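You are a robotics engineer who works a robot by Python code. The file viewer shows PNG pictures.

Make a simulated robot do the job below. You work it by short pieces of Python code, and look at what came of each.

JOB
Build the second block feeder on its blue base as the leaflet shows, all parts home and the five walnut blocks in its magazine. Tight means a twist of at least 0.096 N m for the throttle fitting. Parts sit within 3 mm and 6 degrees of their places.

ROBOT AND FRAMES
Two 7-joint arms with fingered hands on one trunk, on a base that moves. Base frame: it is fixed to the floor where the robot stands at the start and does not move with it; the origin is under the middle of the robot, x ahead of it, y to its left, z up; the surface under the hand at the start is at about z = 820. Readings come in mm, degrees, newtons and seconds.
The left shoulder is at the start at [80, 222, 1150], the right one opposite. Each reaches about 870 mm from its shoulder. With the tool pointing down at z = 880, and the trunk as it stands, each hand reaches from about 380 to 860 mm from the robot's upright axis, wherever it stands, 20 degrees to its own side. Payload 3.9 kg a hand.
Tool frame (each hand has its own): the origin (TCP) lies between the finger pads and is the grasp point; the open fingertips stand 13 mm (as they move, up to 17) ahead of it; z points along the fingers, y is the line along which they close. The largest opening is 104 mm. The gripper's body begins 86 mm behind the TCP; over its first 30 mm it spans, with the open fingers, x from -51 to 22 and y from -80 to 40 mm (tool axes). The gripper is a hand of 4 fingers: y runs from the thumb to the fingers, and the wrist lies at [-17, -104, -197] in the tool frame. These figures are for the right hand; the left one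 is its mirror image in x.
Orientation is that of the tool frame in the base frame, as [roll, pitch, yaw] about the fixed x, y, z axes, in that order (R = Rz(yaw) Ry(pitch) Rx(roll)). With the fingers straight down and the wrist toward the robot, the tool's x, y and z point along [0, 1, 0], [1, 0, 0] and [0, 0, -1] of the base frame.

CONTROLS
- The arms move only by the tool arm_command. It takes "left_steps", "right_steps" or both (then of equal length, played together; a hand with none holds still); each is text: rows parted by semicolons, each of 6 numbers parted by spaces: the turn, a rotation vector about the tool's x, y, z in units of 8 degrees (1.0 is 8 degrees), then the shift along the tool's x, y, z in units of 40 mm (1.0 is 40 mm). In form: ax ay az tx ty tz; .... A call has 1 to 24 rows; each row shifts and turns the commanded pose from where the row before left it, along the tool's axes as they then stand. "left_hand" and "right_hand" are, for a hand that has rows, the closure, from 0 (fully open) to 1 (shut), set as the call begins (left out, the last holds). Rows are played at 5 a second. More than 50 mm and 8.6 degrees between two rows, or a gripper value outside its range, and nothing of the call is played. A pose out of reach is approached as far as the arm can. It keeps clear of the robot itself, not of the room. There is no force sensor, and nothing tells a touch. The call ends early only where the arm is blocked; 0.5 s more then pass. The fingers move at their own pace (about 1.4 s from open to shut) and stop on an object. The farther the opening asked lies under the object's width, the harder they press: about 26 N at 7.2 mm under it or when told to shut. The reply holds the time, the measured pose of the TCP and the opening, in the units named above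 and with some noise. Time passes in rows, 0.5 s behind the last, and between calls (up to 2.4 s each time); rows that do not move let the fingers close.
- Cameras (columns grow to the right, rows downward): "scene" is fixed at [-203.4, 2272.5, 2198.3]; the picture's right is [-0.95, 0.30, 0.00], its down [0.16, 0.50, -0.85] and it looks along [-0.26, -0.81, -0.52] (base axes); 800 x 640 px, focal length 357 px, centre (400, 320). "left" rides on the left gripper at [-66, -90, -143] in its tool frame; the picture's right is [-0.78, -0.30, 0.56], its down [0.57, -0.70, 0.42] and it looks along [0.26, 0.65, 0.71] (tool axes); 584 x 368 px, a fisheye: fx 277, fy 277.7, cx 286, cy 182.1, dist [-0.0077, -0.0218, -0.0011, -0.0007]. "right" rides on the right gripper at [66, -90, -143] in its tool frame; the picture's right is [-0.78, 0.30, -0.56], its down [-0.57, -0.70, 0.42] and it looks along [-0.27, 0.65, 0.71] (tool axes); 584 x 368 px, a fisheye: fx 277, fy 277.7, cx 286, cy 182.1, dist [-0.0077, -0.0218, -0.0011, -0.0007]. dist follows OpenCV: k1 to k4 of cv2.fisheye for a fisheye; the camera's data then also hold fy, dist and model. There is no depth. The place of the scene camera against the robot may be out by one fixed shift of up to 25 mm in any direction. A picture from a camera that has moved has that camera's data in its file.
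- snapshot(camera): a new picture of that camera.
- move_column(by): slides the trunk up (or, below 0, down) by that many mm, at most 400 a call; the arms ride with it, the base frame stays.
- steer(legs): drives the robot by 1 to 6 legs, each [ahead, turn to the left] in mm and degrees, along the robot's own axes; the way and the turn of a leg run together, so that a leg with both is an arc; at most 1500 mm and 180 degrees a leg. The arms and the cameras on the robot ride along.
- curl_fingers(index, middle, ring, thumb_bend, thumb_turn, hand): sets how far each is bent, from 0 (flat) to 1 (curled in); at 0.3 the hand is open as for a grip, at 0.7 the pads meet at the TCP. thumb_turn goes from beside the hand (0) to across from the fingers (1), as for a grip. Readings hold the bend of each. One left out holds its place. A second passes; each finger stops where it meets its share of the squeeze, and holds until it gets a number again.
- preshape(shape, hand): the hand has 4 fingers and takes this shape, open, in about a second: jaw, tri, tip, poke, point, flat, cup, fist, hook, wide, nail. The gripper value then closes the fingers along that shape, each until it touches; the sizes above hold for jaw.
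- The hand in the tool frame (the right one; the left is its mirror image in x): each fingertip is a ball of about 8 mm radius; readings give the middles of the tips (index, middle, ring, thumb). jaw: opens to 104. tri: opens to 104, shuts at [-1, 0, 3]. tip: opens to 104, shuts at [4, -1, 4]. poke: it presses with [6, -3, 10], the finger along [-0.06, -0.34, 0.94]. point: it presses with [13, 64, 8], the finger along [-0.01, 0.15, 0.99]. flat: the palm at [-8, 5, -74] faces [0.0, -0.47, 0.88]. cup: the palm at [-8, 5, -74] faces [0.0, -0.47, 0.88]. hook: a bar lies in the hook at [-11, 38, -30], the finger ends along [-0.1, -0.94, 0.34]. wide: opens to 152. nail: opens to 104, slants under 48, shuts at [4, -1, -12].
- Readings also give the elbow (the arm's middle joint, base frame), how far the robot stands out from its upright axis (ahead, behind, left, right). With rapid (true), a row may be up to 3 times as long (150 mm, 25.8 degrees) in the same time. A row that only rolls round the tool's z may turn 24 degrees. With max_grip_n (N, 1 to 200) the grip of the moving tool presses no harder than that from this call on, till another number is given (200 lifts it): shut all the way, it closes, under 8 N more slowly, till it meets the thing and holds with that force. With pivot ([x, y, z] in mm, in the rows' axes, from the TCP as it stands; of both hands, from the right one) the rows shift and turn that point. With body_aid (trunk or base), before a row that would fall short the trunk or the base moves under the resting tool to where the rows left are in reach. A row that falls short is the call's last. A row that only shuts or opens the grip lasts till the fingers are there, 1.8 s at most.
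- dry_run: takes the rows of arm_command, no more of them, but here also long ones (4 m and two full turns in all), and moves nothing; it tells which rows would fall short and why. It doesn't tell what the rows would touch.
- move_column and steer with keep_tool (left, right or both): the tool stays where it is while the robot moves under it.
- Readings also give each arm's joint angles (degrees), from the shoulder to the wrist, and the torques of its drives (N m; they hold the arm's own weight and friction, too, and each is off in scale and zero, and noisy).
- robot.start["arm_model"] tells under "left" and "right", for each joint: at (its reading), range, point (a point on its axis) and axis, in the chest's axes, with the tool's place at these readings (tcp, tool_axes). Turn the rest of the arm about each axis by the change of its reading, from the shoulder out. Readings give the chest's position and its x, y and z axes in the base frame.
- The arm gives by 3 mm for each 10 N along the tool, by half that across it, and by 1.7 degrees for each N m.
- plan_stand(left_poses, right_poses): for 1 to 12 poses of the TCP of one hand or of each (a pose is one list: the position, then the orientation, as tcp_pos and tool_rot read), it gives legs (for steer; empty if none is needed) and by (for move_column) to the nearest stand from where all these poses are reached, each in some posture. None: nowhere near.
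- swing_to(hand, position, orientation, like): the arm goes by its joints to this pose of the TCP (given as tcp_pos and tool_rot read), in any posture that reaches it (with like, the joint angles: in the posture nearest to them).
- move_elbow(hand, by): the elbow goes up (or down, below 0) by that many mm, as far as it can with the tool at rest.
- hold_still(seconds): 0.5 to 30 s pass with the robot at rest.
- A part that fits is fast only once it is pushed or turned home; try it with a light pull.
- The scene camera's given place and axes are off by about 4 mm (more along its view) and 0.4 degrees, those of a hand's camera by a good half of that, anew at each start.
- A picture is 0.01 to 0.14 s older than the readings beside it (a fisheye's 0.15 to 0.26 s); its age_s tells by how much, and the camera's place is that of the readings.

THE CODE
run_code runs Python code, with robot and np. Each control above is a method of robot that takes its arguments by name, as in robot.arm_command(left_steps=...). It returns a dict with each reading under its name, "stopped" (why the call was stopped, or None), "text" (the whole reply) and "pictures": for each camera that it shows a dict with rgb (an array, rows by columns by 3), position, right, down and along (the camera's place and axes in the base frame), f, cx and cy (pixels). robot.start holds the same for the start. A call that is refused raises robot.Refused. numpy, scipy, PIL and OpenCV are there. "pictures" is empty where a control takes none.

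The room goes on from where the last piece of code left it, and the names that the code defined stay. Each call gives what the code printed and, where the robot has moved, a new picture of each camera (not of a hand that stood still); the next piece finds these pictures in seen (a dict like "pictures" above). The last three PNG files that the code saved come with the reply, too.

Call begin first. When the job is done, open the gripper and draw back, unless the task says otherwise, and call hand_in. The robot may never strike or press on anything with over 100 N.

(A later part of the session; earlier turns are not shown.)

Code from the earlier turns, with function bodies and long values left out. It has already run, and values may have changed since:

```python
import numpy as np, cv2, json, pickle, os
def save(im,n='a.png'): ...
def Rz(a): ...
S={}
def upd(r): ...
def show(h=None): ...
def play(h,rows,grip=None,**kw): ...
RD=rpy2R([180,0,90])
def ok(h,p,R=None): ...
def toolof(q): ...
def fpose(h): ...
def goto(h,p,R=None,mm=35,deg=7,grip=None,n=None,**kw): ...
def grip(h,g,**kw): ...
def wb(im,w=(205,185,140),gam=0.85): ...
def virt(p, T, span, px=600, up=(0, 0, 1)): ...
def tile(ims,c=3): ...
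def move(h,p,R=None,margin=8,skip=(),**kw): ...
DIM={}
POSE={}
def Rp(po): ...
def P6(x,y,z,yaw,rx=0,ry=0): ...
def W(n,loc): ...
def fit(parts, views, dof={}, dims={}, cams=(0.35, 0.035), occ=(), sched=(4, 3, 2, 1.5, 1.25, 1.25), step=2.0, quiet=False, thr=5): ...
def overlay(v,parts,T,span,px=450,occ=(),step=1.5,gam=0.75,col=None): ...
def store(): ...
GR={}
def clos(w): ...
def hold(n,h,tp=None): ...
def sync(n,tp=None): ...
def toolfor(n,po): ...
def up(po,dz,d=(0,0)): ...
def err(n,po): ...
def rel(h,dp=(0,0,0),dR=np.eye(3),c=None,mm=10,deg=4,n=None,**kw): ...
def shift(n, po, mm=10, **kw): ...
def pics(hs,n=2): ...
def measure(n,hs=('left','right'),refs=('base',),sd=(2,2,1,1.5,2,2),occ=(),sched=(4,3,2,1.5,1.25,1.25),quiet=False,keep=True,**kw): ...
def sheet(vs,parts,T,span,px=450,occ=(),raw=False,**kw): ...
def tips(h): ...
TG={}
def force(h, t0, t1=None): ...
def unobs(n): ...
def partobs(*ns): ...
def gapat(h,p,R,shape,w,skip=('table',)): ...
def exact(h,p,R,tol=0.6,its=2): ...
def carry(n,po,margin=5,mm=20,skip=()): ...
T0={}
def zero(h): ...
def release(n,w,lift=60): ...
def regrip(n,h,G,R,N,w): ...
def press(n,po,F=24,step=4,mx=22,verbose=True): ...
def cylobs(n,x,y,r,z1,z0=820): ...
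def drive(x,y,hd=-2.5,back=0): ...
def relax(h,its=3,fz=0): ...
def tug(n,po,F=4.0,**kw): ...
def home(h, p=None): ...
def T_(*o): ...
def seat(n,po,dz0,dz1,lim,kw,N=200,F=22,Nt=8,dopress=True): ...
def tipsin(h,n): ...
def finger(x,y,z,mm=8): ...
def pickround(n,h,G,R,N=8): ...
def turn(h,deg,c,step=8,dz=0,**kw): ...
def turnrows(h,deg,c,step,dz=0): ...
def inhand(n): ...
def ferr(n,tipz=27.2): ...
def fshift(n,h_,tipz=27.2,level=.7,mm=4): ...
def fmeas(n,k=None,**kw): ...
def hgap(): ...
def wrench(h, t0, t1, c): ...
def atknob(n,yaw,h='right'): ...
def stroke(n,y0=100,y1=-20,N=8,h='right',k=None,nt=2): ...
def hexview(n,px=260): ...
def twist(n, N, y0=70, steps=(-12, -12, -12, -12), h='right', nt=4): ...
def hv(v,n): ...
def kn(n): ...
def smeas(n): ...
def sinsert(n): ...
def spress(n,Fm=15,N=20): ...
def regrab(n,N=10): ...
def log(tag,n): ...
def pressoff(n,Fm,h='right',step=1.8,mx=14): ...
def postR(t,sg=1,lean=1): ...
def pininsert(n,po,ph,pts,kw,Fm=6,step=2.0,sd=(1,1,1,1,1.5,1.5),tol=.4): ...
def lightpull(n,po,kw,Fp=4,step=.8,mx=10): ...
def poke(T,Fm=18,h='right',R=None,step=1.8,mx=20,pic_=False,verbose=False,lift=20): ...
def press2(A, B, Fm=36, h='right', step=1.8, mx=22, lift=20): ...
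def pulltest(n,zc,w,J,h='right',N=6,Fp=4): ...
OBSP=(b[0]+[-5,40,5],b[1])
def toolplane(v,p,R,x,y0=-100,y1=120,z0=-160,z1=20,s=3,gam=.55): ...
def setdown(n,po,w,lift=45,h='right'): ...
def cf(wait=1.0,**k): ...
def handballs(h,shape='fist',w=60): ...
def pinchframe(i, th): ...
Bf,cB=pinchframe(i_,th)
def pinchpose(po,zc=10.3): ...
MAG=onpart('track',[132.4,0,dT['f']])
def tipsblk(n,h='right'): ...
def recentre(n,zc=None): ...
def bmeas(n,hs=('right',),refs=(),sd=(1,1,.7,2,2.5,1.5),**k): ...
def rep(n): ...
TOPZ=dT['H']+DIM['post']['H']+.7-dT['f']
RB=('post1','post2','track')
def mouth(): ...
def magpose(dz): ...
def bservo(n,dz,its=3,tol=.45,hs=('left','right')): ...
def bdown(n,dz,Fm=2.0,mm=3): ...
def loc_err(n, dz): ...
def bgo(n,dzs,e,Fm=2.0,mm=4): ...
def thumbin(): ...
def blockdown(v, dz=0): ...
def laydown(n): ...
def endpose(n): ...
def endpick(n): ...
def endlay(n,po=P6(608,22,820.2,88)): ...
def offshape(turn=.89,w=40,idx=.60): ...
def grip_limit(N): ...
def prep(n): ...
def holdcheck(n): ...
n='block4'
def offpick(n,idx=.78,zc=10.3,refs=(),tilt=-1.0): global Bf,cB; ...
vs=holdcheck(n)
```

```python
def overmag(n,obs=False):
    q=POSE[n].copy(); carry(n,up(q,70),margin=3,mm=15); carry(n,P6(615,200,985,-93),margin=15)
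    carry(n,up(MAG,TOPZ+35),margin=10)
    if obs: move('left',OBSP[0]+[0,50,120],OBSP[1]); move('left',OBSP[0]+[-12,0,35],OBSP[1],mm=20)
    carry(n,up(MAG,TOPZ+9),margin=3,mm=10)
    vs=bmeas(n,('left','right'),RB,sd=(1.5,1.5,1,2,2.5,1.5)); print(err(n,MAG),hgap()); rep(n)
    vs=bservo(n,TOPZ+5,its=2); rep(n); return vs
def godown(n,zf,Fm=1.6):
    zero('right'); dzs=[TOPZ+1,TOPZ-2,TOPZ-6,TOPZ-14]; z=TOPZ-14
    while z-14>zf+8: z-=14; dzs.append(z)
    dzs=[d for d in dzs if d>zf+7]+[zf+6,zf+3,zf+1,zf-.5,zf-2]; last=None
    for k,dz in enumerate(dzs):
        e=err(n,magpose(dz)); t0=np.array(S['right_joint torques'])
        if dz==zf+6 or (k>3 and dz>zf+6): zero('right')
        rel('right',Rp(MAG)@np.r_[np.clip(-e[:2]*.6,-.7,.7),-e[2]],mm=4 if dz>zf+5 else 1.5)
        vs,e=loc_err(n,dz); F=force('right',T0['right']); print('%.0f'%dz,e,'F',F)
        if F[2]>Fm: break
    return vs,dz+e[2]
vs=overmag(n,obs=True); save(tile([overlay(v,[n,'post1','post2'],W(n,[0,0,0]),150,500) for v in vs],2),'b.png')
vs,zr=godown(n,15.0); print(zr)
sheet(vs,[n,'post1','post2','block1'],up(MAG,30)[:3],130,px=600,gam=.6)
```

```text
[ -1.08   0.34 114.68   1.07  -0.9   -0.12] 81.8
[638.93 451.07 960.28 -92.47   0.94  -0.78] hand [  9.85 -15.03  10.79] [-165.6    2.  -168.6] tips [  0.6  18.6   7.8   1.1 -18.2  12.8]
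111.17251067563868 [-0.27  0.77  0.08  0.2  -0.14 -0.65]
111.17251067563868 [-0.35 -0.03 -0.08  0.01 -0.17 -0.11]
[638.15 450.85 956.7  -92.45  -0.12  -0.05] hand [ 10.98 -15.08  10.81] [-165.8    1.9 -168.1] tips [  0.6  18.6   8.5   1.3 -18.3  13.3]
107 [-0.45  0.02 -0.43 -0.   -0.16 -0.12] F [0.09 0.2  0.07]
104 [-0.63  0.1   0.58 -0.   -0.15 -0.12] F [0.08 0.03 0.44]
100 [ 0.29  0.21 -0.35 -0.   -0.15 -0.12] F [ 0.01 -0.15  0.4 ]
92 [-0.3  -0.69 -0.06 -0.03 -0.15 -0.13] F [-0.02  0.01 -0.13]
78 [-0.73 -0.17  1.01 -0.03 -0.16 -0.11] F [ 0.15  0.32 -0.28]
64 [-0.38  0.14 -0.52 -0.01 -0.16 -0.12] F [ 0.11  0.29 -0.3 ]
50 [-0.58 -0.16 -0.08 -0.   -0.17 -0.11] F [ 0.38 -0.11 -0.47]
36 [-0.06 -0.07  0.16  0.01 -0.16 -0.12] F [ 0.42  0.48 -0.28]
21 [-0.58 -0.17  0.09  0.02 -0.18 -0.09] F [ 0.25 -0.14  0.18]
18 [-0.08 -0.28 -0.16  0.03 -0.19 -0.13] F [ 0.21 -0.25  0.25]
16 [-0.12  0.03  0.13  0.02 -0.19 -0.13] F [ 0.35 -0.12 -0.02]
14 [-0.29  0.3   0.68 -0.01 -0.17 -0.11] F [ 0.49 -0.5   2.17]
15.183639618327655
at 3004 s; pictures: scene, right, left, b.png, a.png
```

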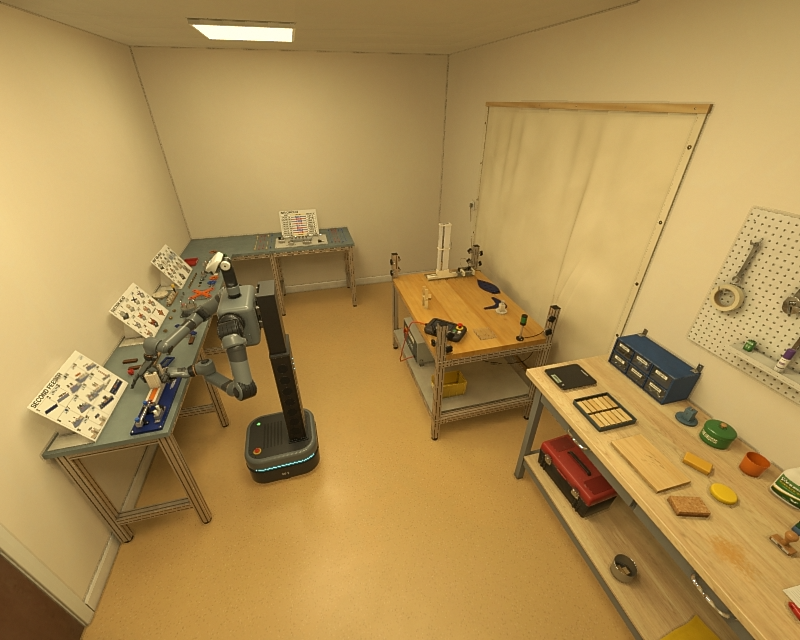

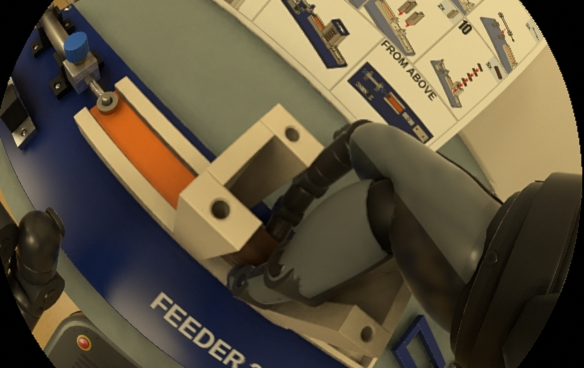

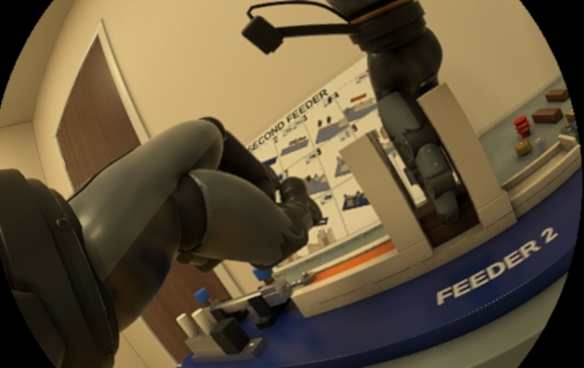

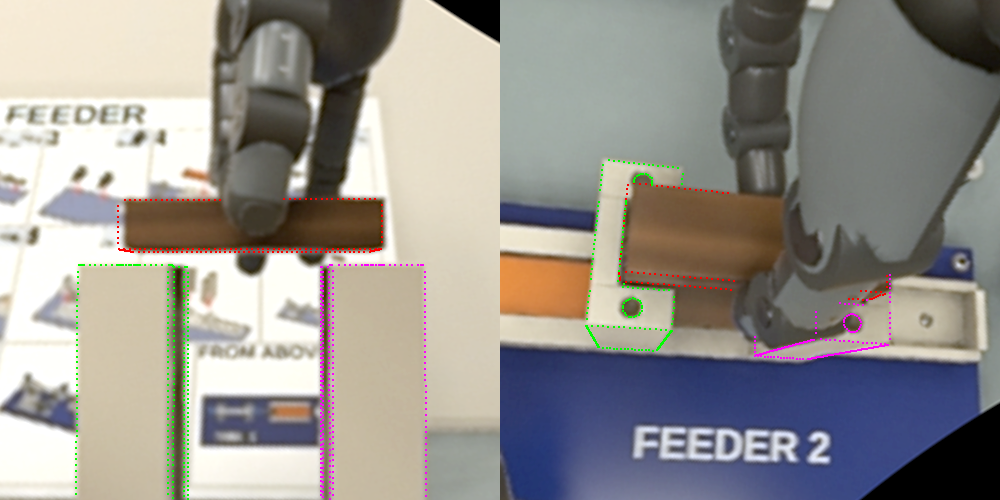

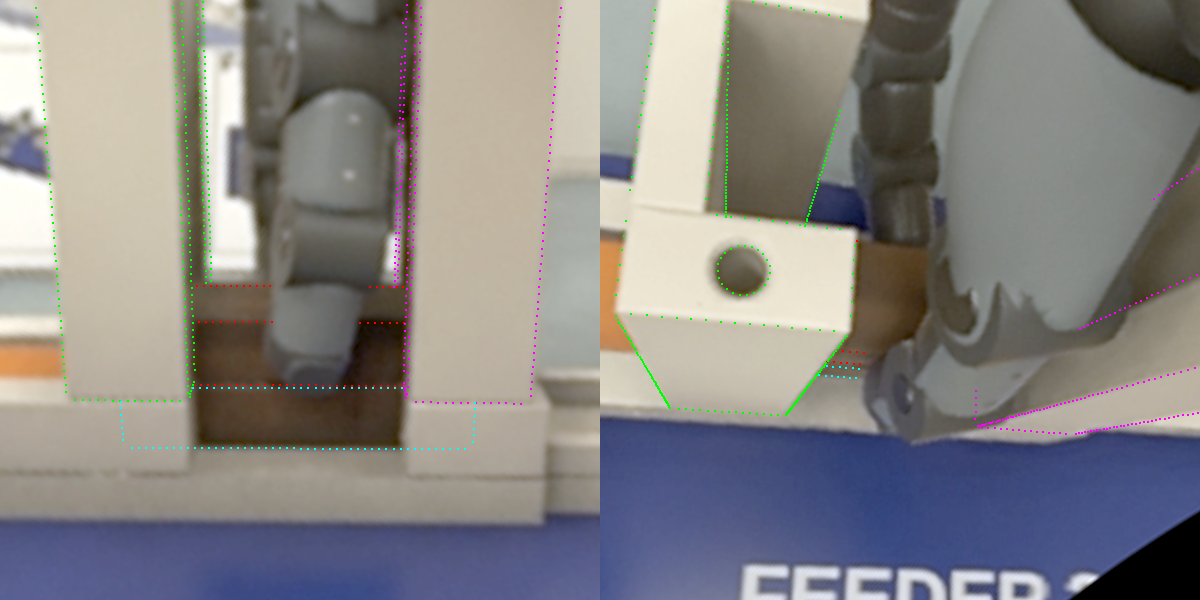

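```python
STACK=['block1']
def letgo(n,zf):
    rel('right',Rp(MAG)@[0,-1.8,.5],mm=2); cf(index=.61,wait=.3); rel('right',Rp(MAG)@[-.6,-5.5,.8],mm=2); del GR[n]
    print(thumbin()); rel('right',[0,0,20],mm=4); rel('right',[0,0,TOPZ-zf+8],mm=8); rel('right',[0,0,25],mm=12)
    POSE[n]=up(MAG,zf); STACK.append(n); vs=pics(['left','right'],3)
    fit([n,'post1','post2','track']+STACK[:-1],vs,dof={n:(.3,.5,.7,.5,1,.5),'post1':(.3,.3,.2,.5,.5,.5),'post2':(.3,.3,.2,.5,.5,.5)},step=1.2,thr=3,quiet=True,sched=(2,1.5,1.25,1.25))
    print(err(n,MAG),err('post1',TG['postL']),err('post2',TG['postR'])); partobs(n,'post1','post2'); store()
    save(tile([overlay(vs[0],STACK+['post1','post2'],up(MAG,45)[:3],150,450,gam=.6),wb(virt(vs[0],up(MAG,45)[:3],150,450)['rgb'],gam=.6),wb(virt(vs[1],up(MAG,45)[:3],150,450)['rgb'],gam=.6)],3))
letgo(n,15)
```

```text
Traceback (most recent call last):
  File "code232", line 9, in <module>
    letgo(n,15)
    ~~~~~^^^^^^
  File "code232", line 3, in letgo
    rel('right',Rp(MAG)@[0,-1.8,.5],mm=2); cf(index=.61,wait=.3); rel('right',Rp(MAG)@[-.6,-5.5,.8],mm=2); del GR[n]
                                           ~~^^^^^^^^^^^^^^^^^^^
  File "code203", line 2, in cf
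    upd(robot.curl_fingers(hand='right',**k)); upd(robot.hold_still(seconds=wait)); t=S['right_fingertips']; print(k,'index',t[0],'thumb',t[3],S['right_bend'])
                                                   ~~~~~~~~~~~~~~~~^^^^^^^^^^^^^^
Refused: 0.3 is not a number from 0.5 to 30
at 3006 s; pictures: scene, right
```

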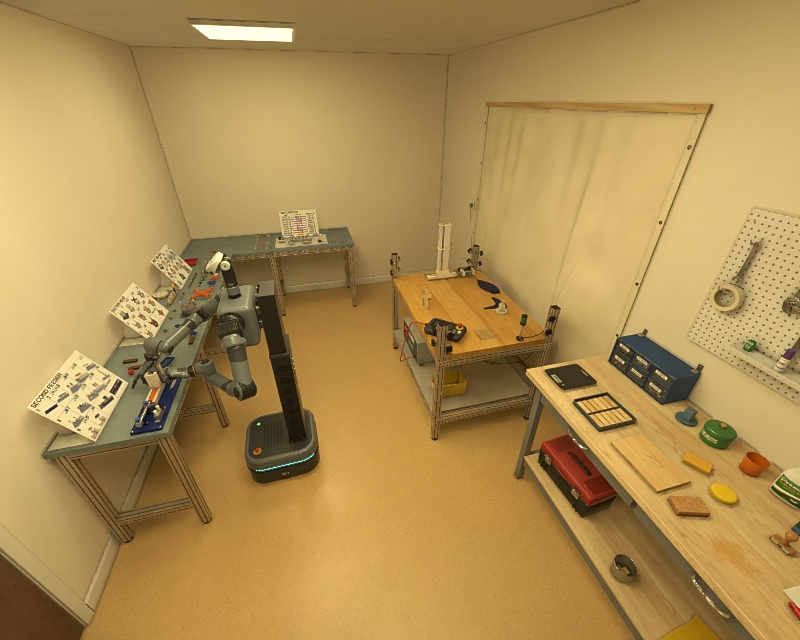

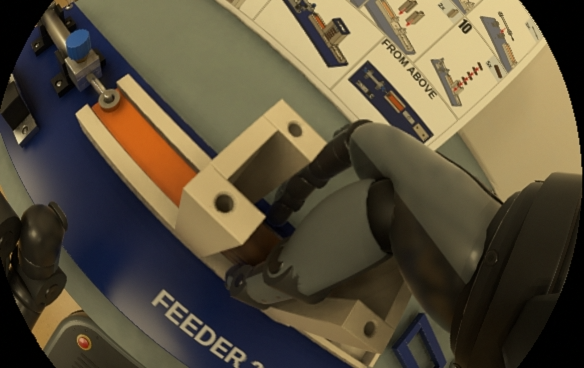

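```python
import inspect,glob,os
src='''
def letgo_a(n):
    rel('right',Rp(MAG)@[0,-1.8,.5],mm=2); cf(index=.61,wait=.5)
def letgo_b(n,zf):
    rel('right',Rp(MAG)@[-.6,-5.5,.8],mm=2); GR.pop(n,None)
    print(thumbin()); rel('right',[0,0,20],mm=4); rel('right',[0,0,TOPZ-zf+8],mm=8); rel('right',[0,0,25],mm=12)
    POSE[n]=up(MAG,zf); STACK.append(n); vs=pics(['left','right'],3)
    fit([n,'post1','post2','track']+STACK[:-1],vs,dof={n:(.3,.5,.7,.5,1,.5),'post1':(.3,.3,.2,.5,.5,.5),'post2':(.3,.3,.2,.5,.5,.5)},step=1.2,thr=3,quiet=True,sched=(2,1.5,1.25,1.25))
    print(err(n,MAG),err('post1',TG['postL']),err('post2',TG['postR'])); partobs(n,'post1','post2'); store()
    save(tile([overlay(vs[0],STACK+['post1','post2'],up(MAG,45)[:3],150,450,gam=.6),wb(virt(vs[0],up(MAG,45)[:3],150,450)['rgb'],gam=.6),wb(virt(vs[1],up(MAG,45)[:3],150,450)['rgb'],gam=.6)],3))
def letgo(n,zf):
    letgo_a(n); letgo_b(n,zf)
'''
open('lib19.py','w').write(src); exec(compile(src,'lib19.py','exec'),globals())
upd(robot.hold_still(seconds=.5)); print(n,tipsblk(n),S['right_bend'])
letgo_b('block4',15)
```

```text
block4 [[ -4.6  31.6  -0.8]
 [  0.8 -21.1  13.1]] [0.61, 0.0, 0.0, 0.37, 0.9]
[ -4.6  26.2  13.7   0.6 -26.5  27.7]
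[-0.38  0.   15.95  1.85 -0.02 -0.06] [ 0.39  0.15  0.59  0.13 -0.09 -0.05] [ 0.22 -0.02  0.95 -0.9  -0.11 -1.3 ]
at 3013 s; pictures: scene, right, a.png
```

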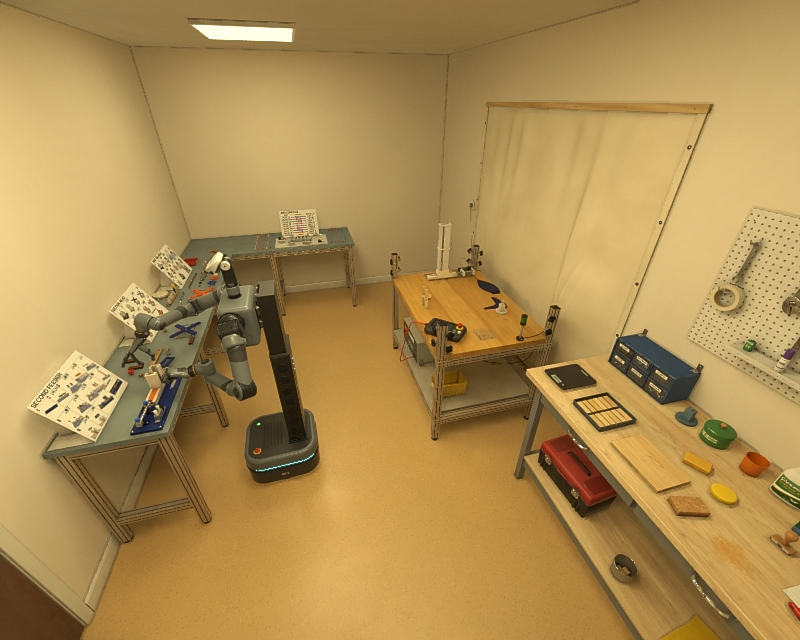

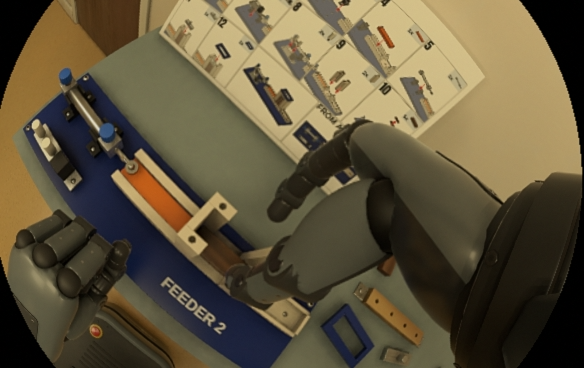

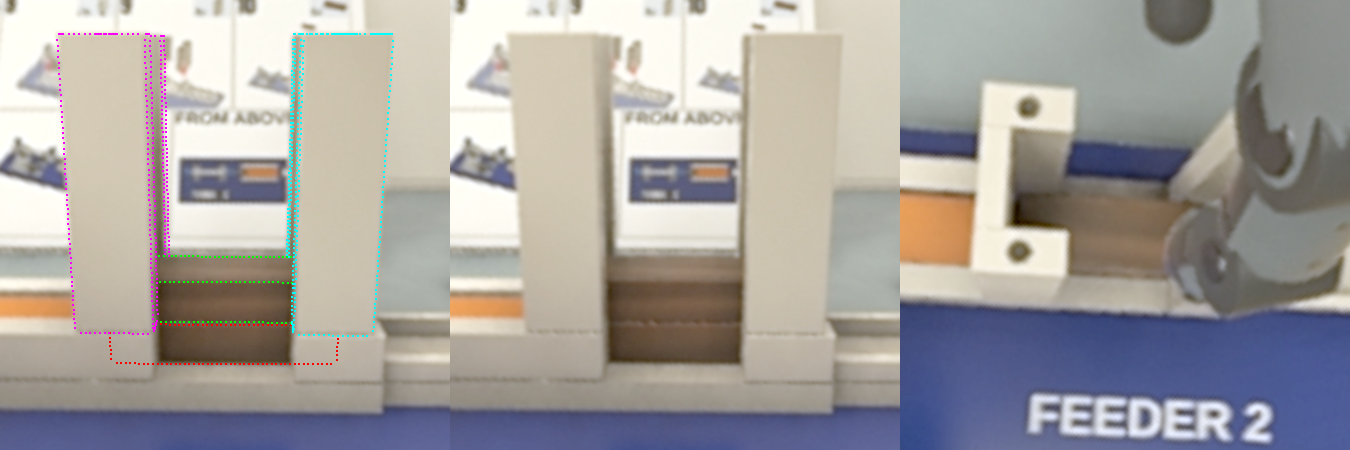

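```python
print({k:v for k,v in DIM.items() if 'block' in k or k in('weight','frame','post')}); print(err('block1',MAG),err('block4',MAG))
n='block5'; print(S['right_tcp_pos'] if 'right_tcp_pos' in S else [k for k in S])
rel('right',[0,0,20],mm=10)
vs=prep(n); print(POSE[n])
```

```text
{'frame': {'L': np.float64(95.67275815968287), 'W': np.float64(53.469579903151185), 'l': np.float64(77.37286430539143), 'w': np.float64(26.997880412648108), 'H': np.float64(8.175395588001528), 'px': np.float64(33.86397528768507), 'py': np.float64(19.39006707370158), 'ph': np.float64(8.44224292726791)}, 'weight': {'L': np.float64(73.77572320799248), 'W': np.float64(23.89188258607267), 'H': np.float64(11.051956824236136), 'r': np.float64(6.92405772897121), 'K': np.float64(27.17170891508445)}, 'block': {'L': np.float64(74.73003915403403), 'W': np.float64(24.662855626751828), 'H': np.float64(14.024722497430753)}, 'post': {'x0': np.float64(-12.516043875132999), 'x1': np.float64(11.753757385190754), 'xb': np.float64(-4.691399009601981), 'w': np.float64(26.890434003006114), 'W': np.float64(50.212095590805745), 'H': np.float64(89.19559371899497), 'py': np.float64(19.308982886806486), 'hr': np.float64(2.744470624310082)}}
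[-0.38 -0.61  1.02  0.43 -0.32  0.12] [-0.38  0.   15.95  1.85 -0.02 -0.06]
[650.3, 440.7, 1011.9]
{'thumb_turn': 0.93} index [8.9, 26.7, 3.7] thumb [9.8, -29.8, 2.9] [0.55, 0.0, 0.0, 0.4, 0.94]
{'thumb_turn': 0.89} index [8.9, 26.7, 3.7] thumb [14.8, -30.7, 3.3] [0.55, 0.0, 0.0, 0.38, 0.89]
{'index': 0.6} index [9.3, 20.6, 4.5] thumb [14.8, -30.7, 3.3] [0.6, 0.0, 0.0, 0.38, 0.89]
right w 37.0 [[9.3, 20.6, 4.5], [-11.3, 105.4, -19.1], [-39.3, 97.4, -24.1], [14.8, -30.7, 3.3]] [0.6, 0.0, 0.0, 0.38, 0.89]
block5 [552.42   1.4  820.21 -91.16   0.     0.  ] leaf [0]
[552.42   1.4  820.21 -91.16   0.     0.  ]
at 3032 s; pictures: scene, right
```

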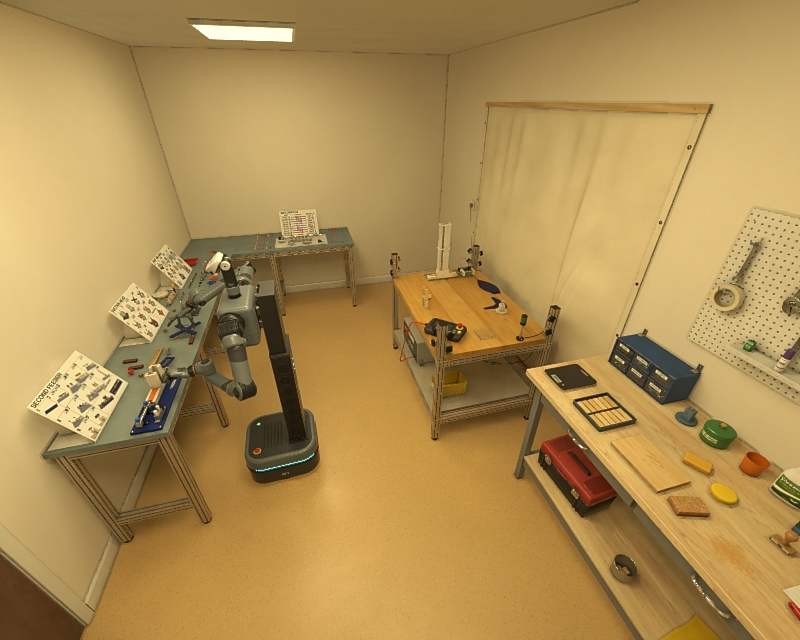

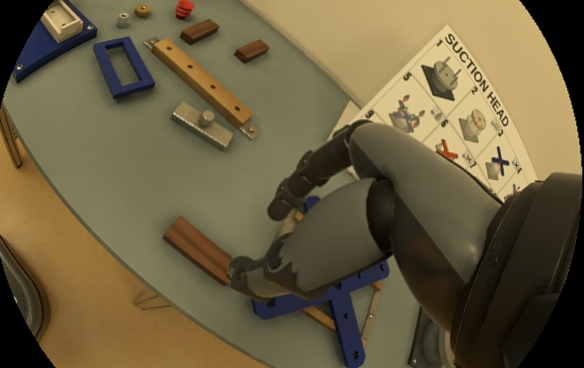

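```python
vs=offpick(n); vs=holdcheck(n)
```

```text
gap (23.9, 'cross') (0.4, 'table')
[ -3.8  29.5   8.8   0.7 -21.8  11.1] [ 2.17 -0.23 -1.46]
{'index': 0.78} index [7.9, 13.3, 2.2] thumb [16.3, -30.8, 3.0] [0.68, 0.0, 0.0, 0.4, 0.89]
span 44.9 [ -1.3  22.6  11.   -1.  -22.3  11.1] [ 0.51 -0.25 -0.77]
{'index': 0.78} index [6.9, 1.2, -2.6] thumb [14.6, -34.1, 4.5] [0.74, 0.0, 0.0, 0.4, 0.9]
span 36.8 [  2.2  11.1  16.2   1.5 -25.2   9.8] [ 2.24 -0.31 -2.24]
[546.98  -0.82 827.73 -91.92  11.24  -0.11] hand [ 10.12 -14.67  12.86] [-167.6    0.1 -168.1] tips [ -0.2  19.3  11.4  -0.4 -17.6  12.2]
[546.63  -1.04 838.45 -91.59   0.94  -0.04] hand [ 10.   -14.93  11.75] [-166.9    0.5 -168.3] tips [ -0.4  19.1  10.1  -0.8 -17.7  11.4]
[546.45  -0.71 840.25 -91.51   1.04  -0.29] hand [ 10.02 -15.21  11.06] [-166.7    0.7 -168.4] tips [ -0.1  19.3   8.8  -0.6 -17.5  10.2]
at 3051 s; pictures: scene, right
```

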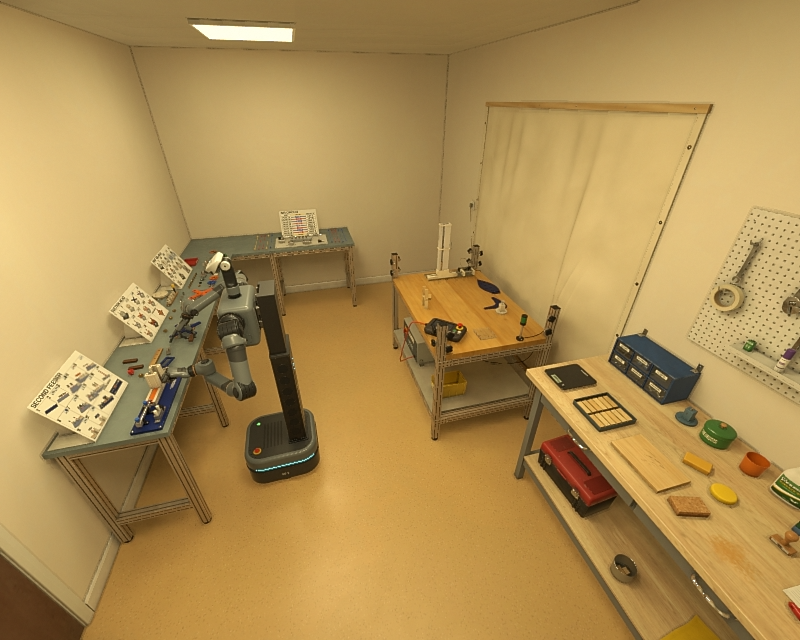

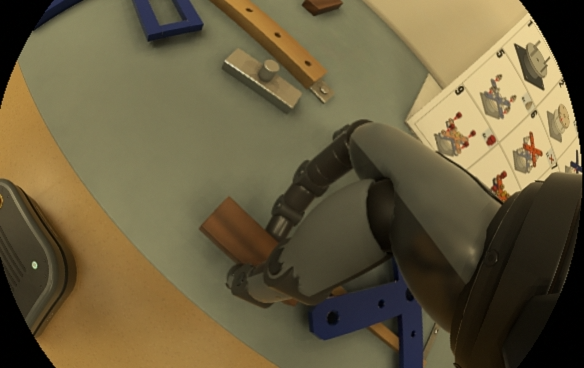

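```python
save(tile([overlay(vs[0],[n],POSE[n][:3],130,500,gam=.6),wb(virt(vs[0],POSE[n][:3],130,500)['rgb'],gam=.6)],2))
```

```text
at 3051 s; pictures: a.png
```

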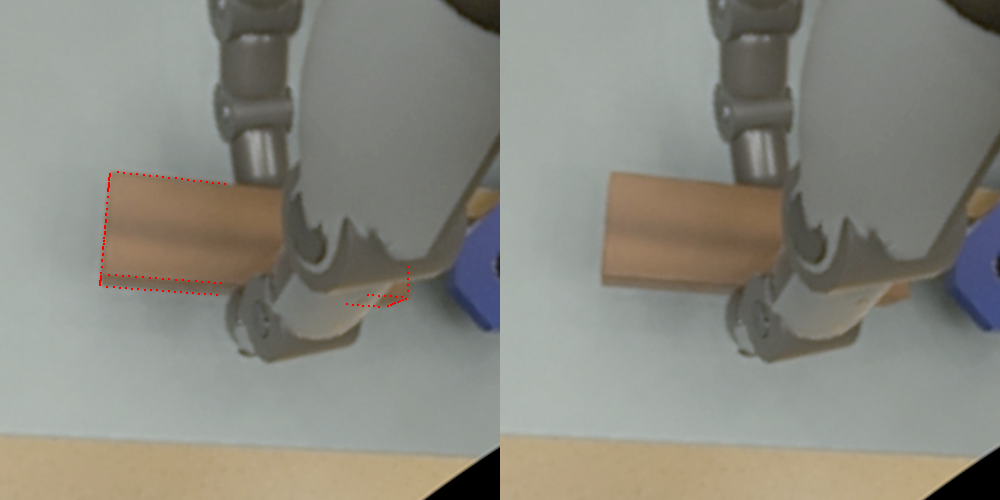

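```python
vs=overmag(n)
save(tile([overlay(vs[0],[n,'post1','post2'],up(MAG,TOPZ)[:3],150,500,gam=.6),overlay(vs[1],[n,'post1','post2'],up(MAG,TOPZ)[:3],150,500,gam=.6)],2))
```

```text
[ -1.     1.   115.58   1.98  -0.83   0.09] 80.9
[639.59 450.96 961.17 -92.26   1.85  -0.71] hand [  9.72 -14.99  10.85] [-164.9    1.6 -168. ] tips [  0.1  19.2   8.2  -0.3 -17.5  10.9]
111.17251067563868 [-0.72 -0.6   0.22 -1.32 -0.06  0.1 ]
111.17251067563868 [-0.58 -0.56 -0.36  0.66 -0.   -0.5 ]
[637.   450.8  956.42 -92.84   0.53   0.12] hand [ 10.97 -14.93  11.03] [-165.2    1.4 -167.6] tips [  0.1  18.3   9.4  -0.  -18.4  11.8]
at 3062 s; pictures: scene, right, a.png
```

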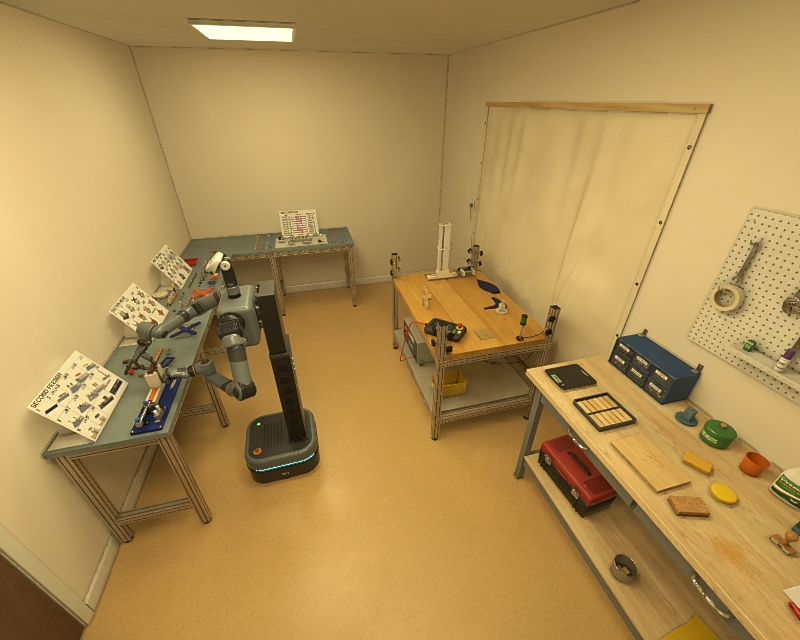

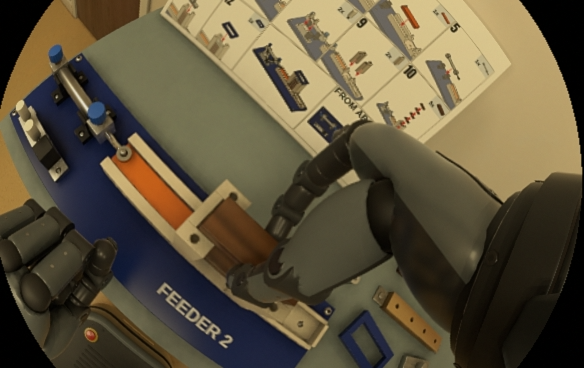

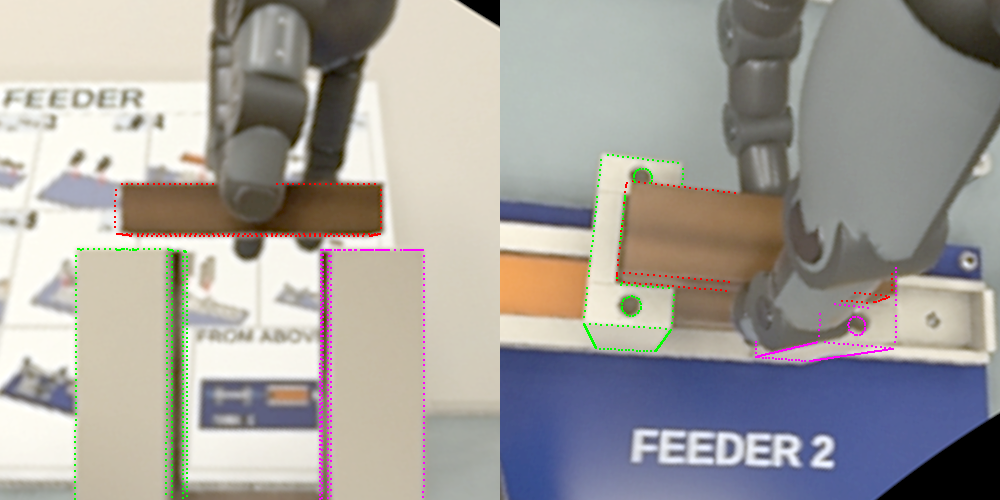

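```python
vs=pics(['left','right'],4)
save(tile([wb(virt(vs[0],up(MAG,TOPZ+5)[:3],110,700)['rgb'],gam=.7),wb(virt(vs[1],up(MAG,TOPZ+5)[:3],110,700)['rgb'],gam=.6)],2)); print(mouth())
```

```text
(array([  0.09,  -0.76, 106.23]), np.float64(77.08147294689907))
at 3063 s; pictures: scene, a.png
```

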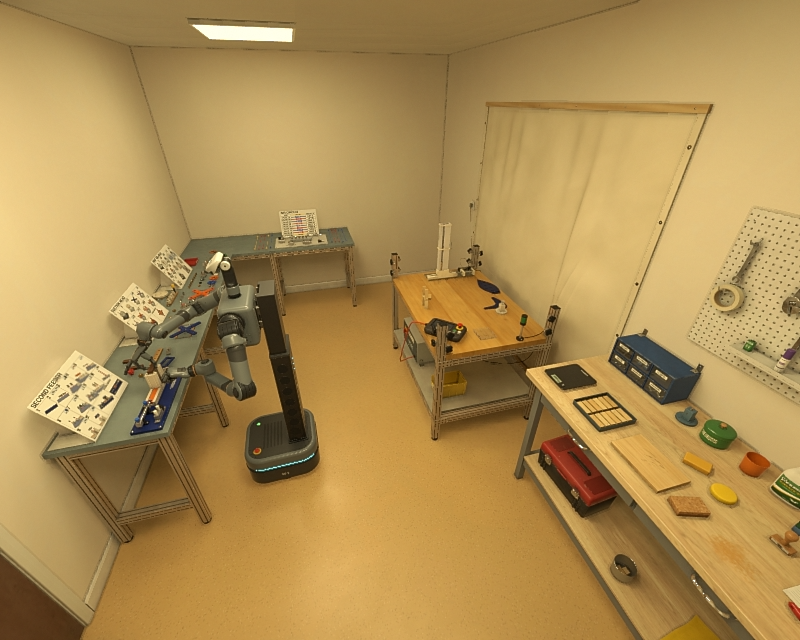

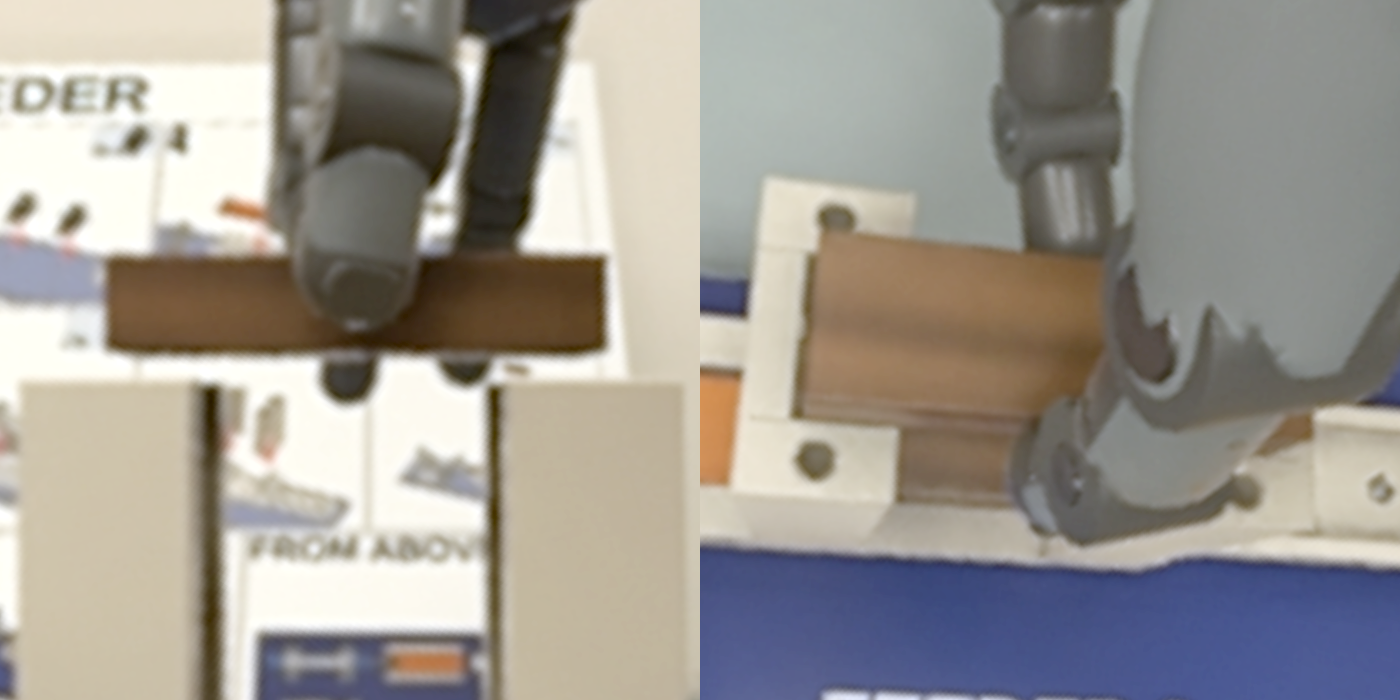

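```python
sync(n,toolof(vs[1])); POSE[n][:3]+=Rp(MAG)@[1.2,0,0]; hold(n,'right',toolof(vs[1])) if 'T' in inspect.signature(hold).parameters or len(inspect.signature(hold).parameters)>2 else hold(n,'right')
vs=bmeas(n,('left','right'),RB,sd=(.5,.7,.5,1.5,2,1)); print(err(n,magpose(TOPZ+5))); rep(n)
save(tile([overlay(vs[0],[n,'post1','post2'],up(MAG,TOPZ)[:3],110,600,gam=.6),overlay(vs[1],[n,'post1','post2'],up(MAG,TOPZ)[:3],110,600,gam=.6)],2))
```

```text
[-0.57 -0.51 -0.32  0.65  0.02 -0.54]
[637.04 450.79 956.46 -92.88   0.52   0.14] hand [ 10.87 -14.91  11.1 ] [-165.2    1.4 -167.5] tips [  0.2  18.3   9.4   0.2 -18.5  11.8]
at 3063 s; pictures: scene, a.png
```

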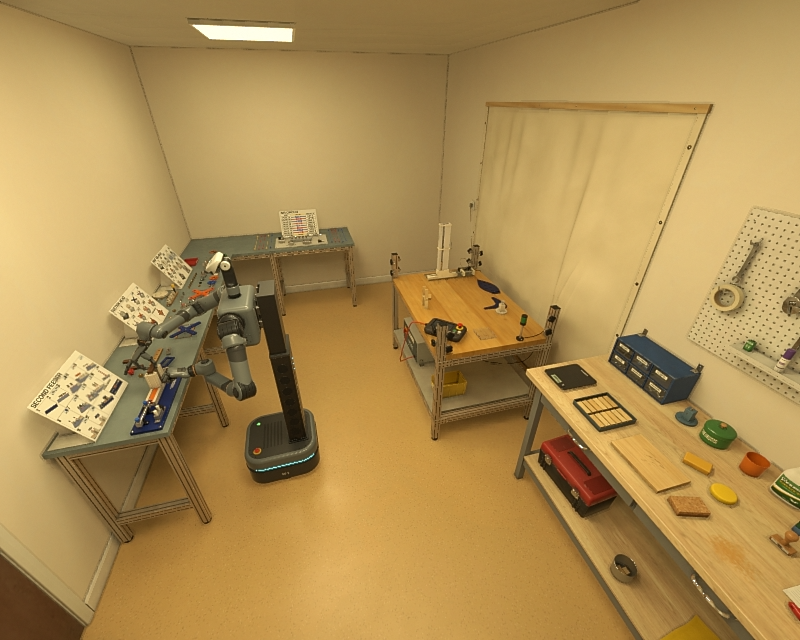

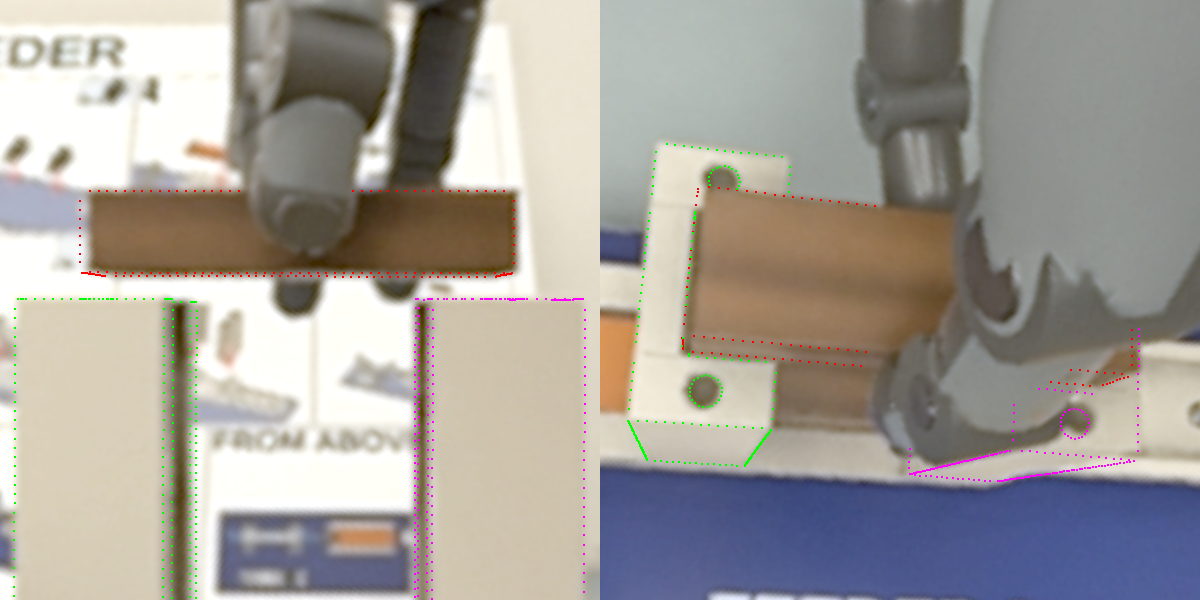

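```python
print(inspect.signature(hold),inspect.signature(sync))
sync(n); POSE[n][:3]+=Rp(MAG)@[1.0,0,0]; hold(n,'right'); rep(n)
shift(n,magpose(TOPZ+4),mm=2); vs,e=loc_err(n,TOPZ+4); print(e)
vs,zf=godown(n,29.8); print(zf)
save(tile([overlay(vs[0],[n,'post1','post2'],up(MAG,45)[:3],130,600,gam=.6),wb(virt(vs[1],up(MAG,45)[:3],130,600)['rgb'],gam=.6)],2))
```

```text
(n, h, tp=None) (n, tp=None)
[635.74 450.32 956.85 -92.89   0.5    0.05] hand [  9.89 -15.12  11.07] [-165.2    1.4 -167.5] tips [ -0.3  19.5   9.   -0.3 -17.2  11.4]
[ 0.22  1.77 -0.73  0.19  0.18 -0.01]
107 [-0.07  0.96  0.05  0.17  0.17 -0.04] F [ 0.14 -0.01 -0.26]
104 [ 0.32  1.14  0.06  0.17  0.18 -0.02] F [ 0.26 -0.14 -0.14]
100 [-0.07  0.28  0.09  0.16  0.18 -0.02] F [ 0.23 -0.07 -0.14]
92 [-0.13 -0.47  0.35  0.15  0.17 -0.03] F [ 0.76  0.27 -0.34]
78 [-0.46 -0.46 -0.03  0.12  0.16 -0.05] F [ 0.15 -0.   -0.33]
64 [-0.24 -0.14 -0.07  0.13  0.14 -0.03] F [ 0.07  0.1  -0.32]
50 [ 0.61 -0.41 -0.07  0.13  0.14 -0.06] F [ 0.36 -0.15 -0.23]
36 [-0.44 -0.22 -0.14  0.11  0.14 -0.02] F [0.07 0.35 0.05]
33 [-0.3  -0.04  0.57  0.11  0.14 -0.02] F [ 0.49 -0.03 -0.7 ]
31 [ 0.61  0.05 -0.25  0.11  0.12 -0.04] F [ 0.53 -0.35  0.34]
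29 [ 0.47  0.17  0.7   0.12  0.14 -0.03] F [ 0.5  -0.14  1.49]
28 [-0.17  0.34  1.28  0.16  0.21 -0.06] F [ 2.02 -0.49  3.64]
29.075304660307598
at 3085 s; pictures: scene, right, a.png
```

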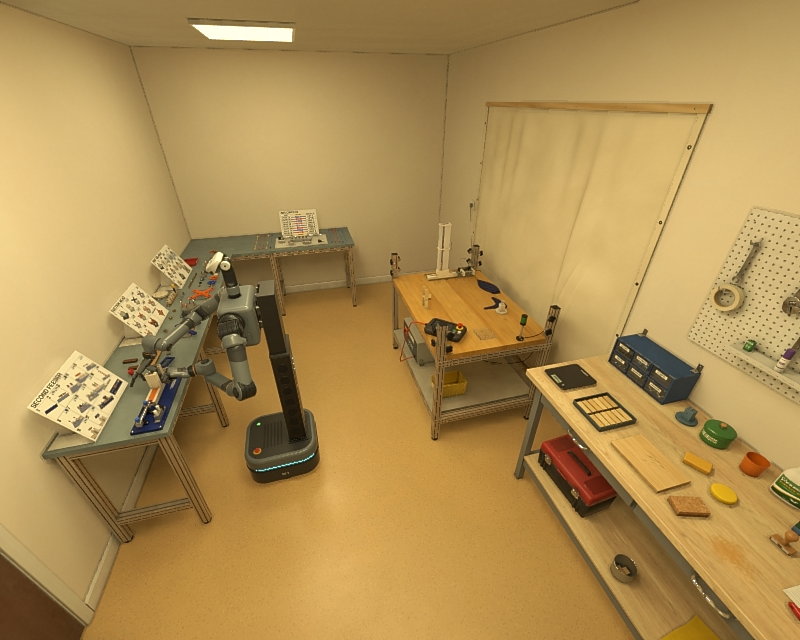

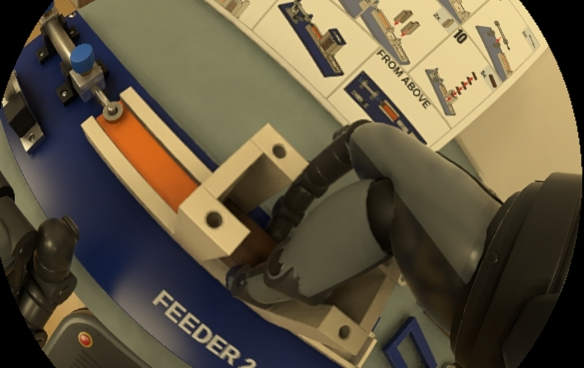

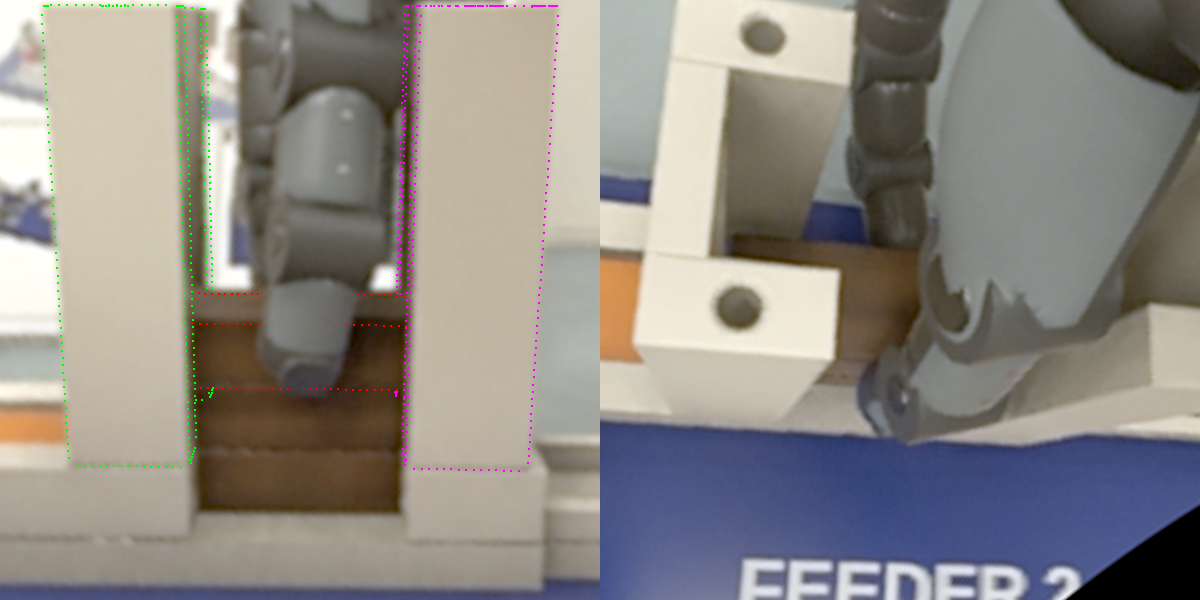

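```python
letgo(n,29.5)
```

```text
{'index': 0.61} index [8.9, 19.3, 3.9] thumb [15.4, -36.8, 3.3] [0.61, 0.0, 0.0, 0.37, 0.89]
[ -7.7  27.2  26.6  -2.1 -27.1  41.1]
[-0.34 -0.27 30.48  0.84 -0.05  0.21] [ 0.31  0.01  0.55  0.23 -0.16 -0.06] [ 0.24  0.34  0.97 -1.19  0.03 -1.54]
at 3094 s; pictures: scene, right, a.png
```

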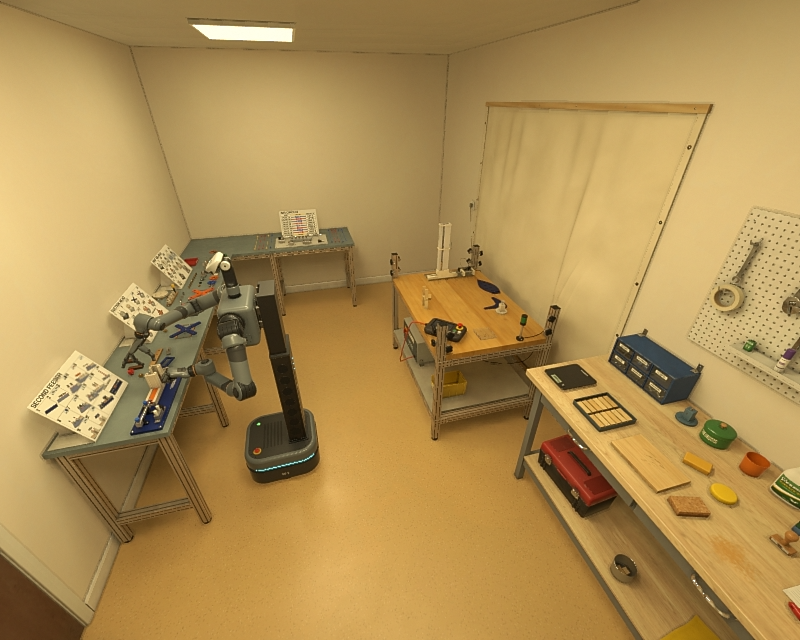

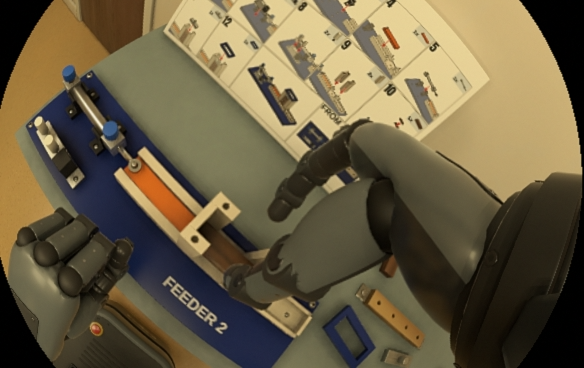

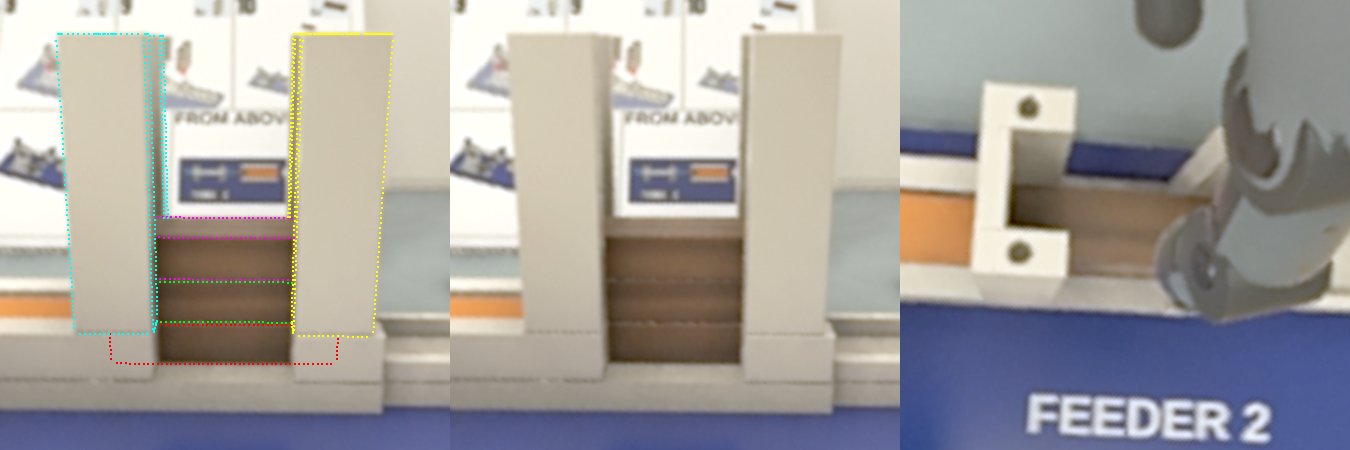

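```python
rel('right',[0,0,20],mm=10)
n='block3'; G,R=endpose(n); print(ok('right',G,R),ok('right',G+[-20,0,110],R)); print(ok('right',*endpose('block2')))
vs=endpick(n)
```

```text
True True
True
right w 88.6 [[12.0, 50.4, 3.7], [-11.0, -4.2, -44.9], [-30.5, -6.7, -54.6], [0.9, -54.5, 3.6]] [0.36, 0.93, 0.95, 0.37, 0.98]
[0.1  0.54 0.02 0.12 0.   0.  ]
(56.4, 'block2#0') (6.4, 'block3#0')
at [-0.29  0.35  1.03]
right w 73.6 [[10.7, 41.1, 4.8], [-10.6, -2.9, -55.4], [-29.8, -5.8, -63.2], [-0.6, -44.9, 3.2]] [0.44, 1.0, 1.0, 0.41, 1.0]
block3 [872.04 129.05 828.82  -3.46   0.16   0.48] leaf [0] in hand [ 4.04 -1.8  14.24]
[ 43.4   0.7   9.1 -43.1   0.9  11.2]
at 3110 s; pictures: scene, right
```

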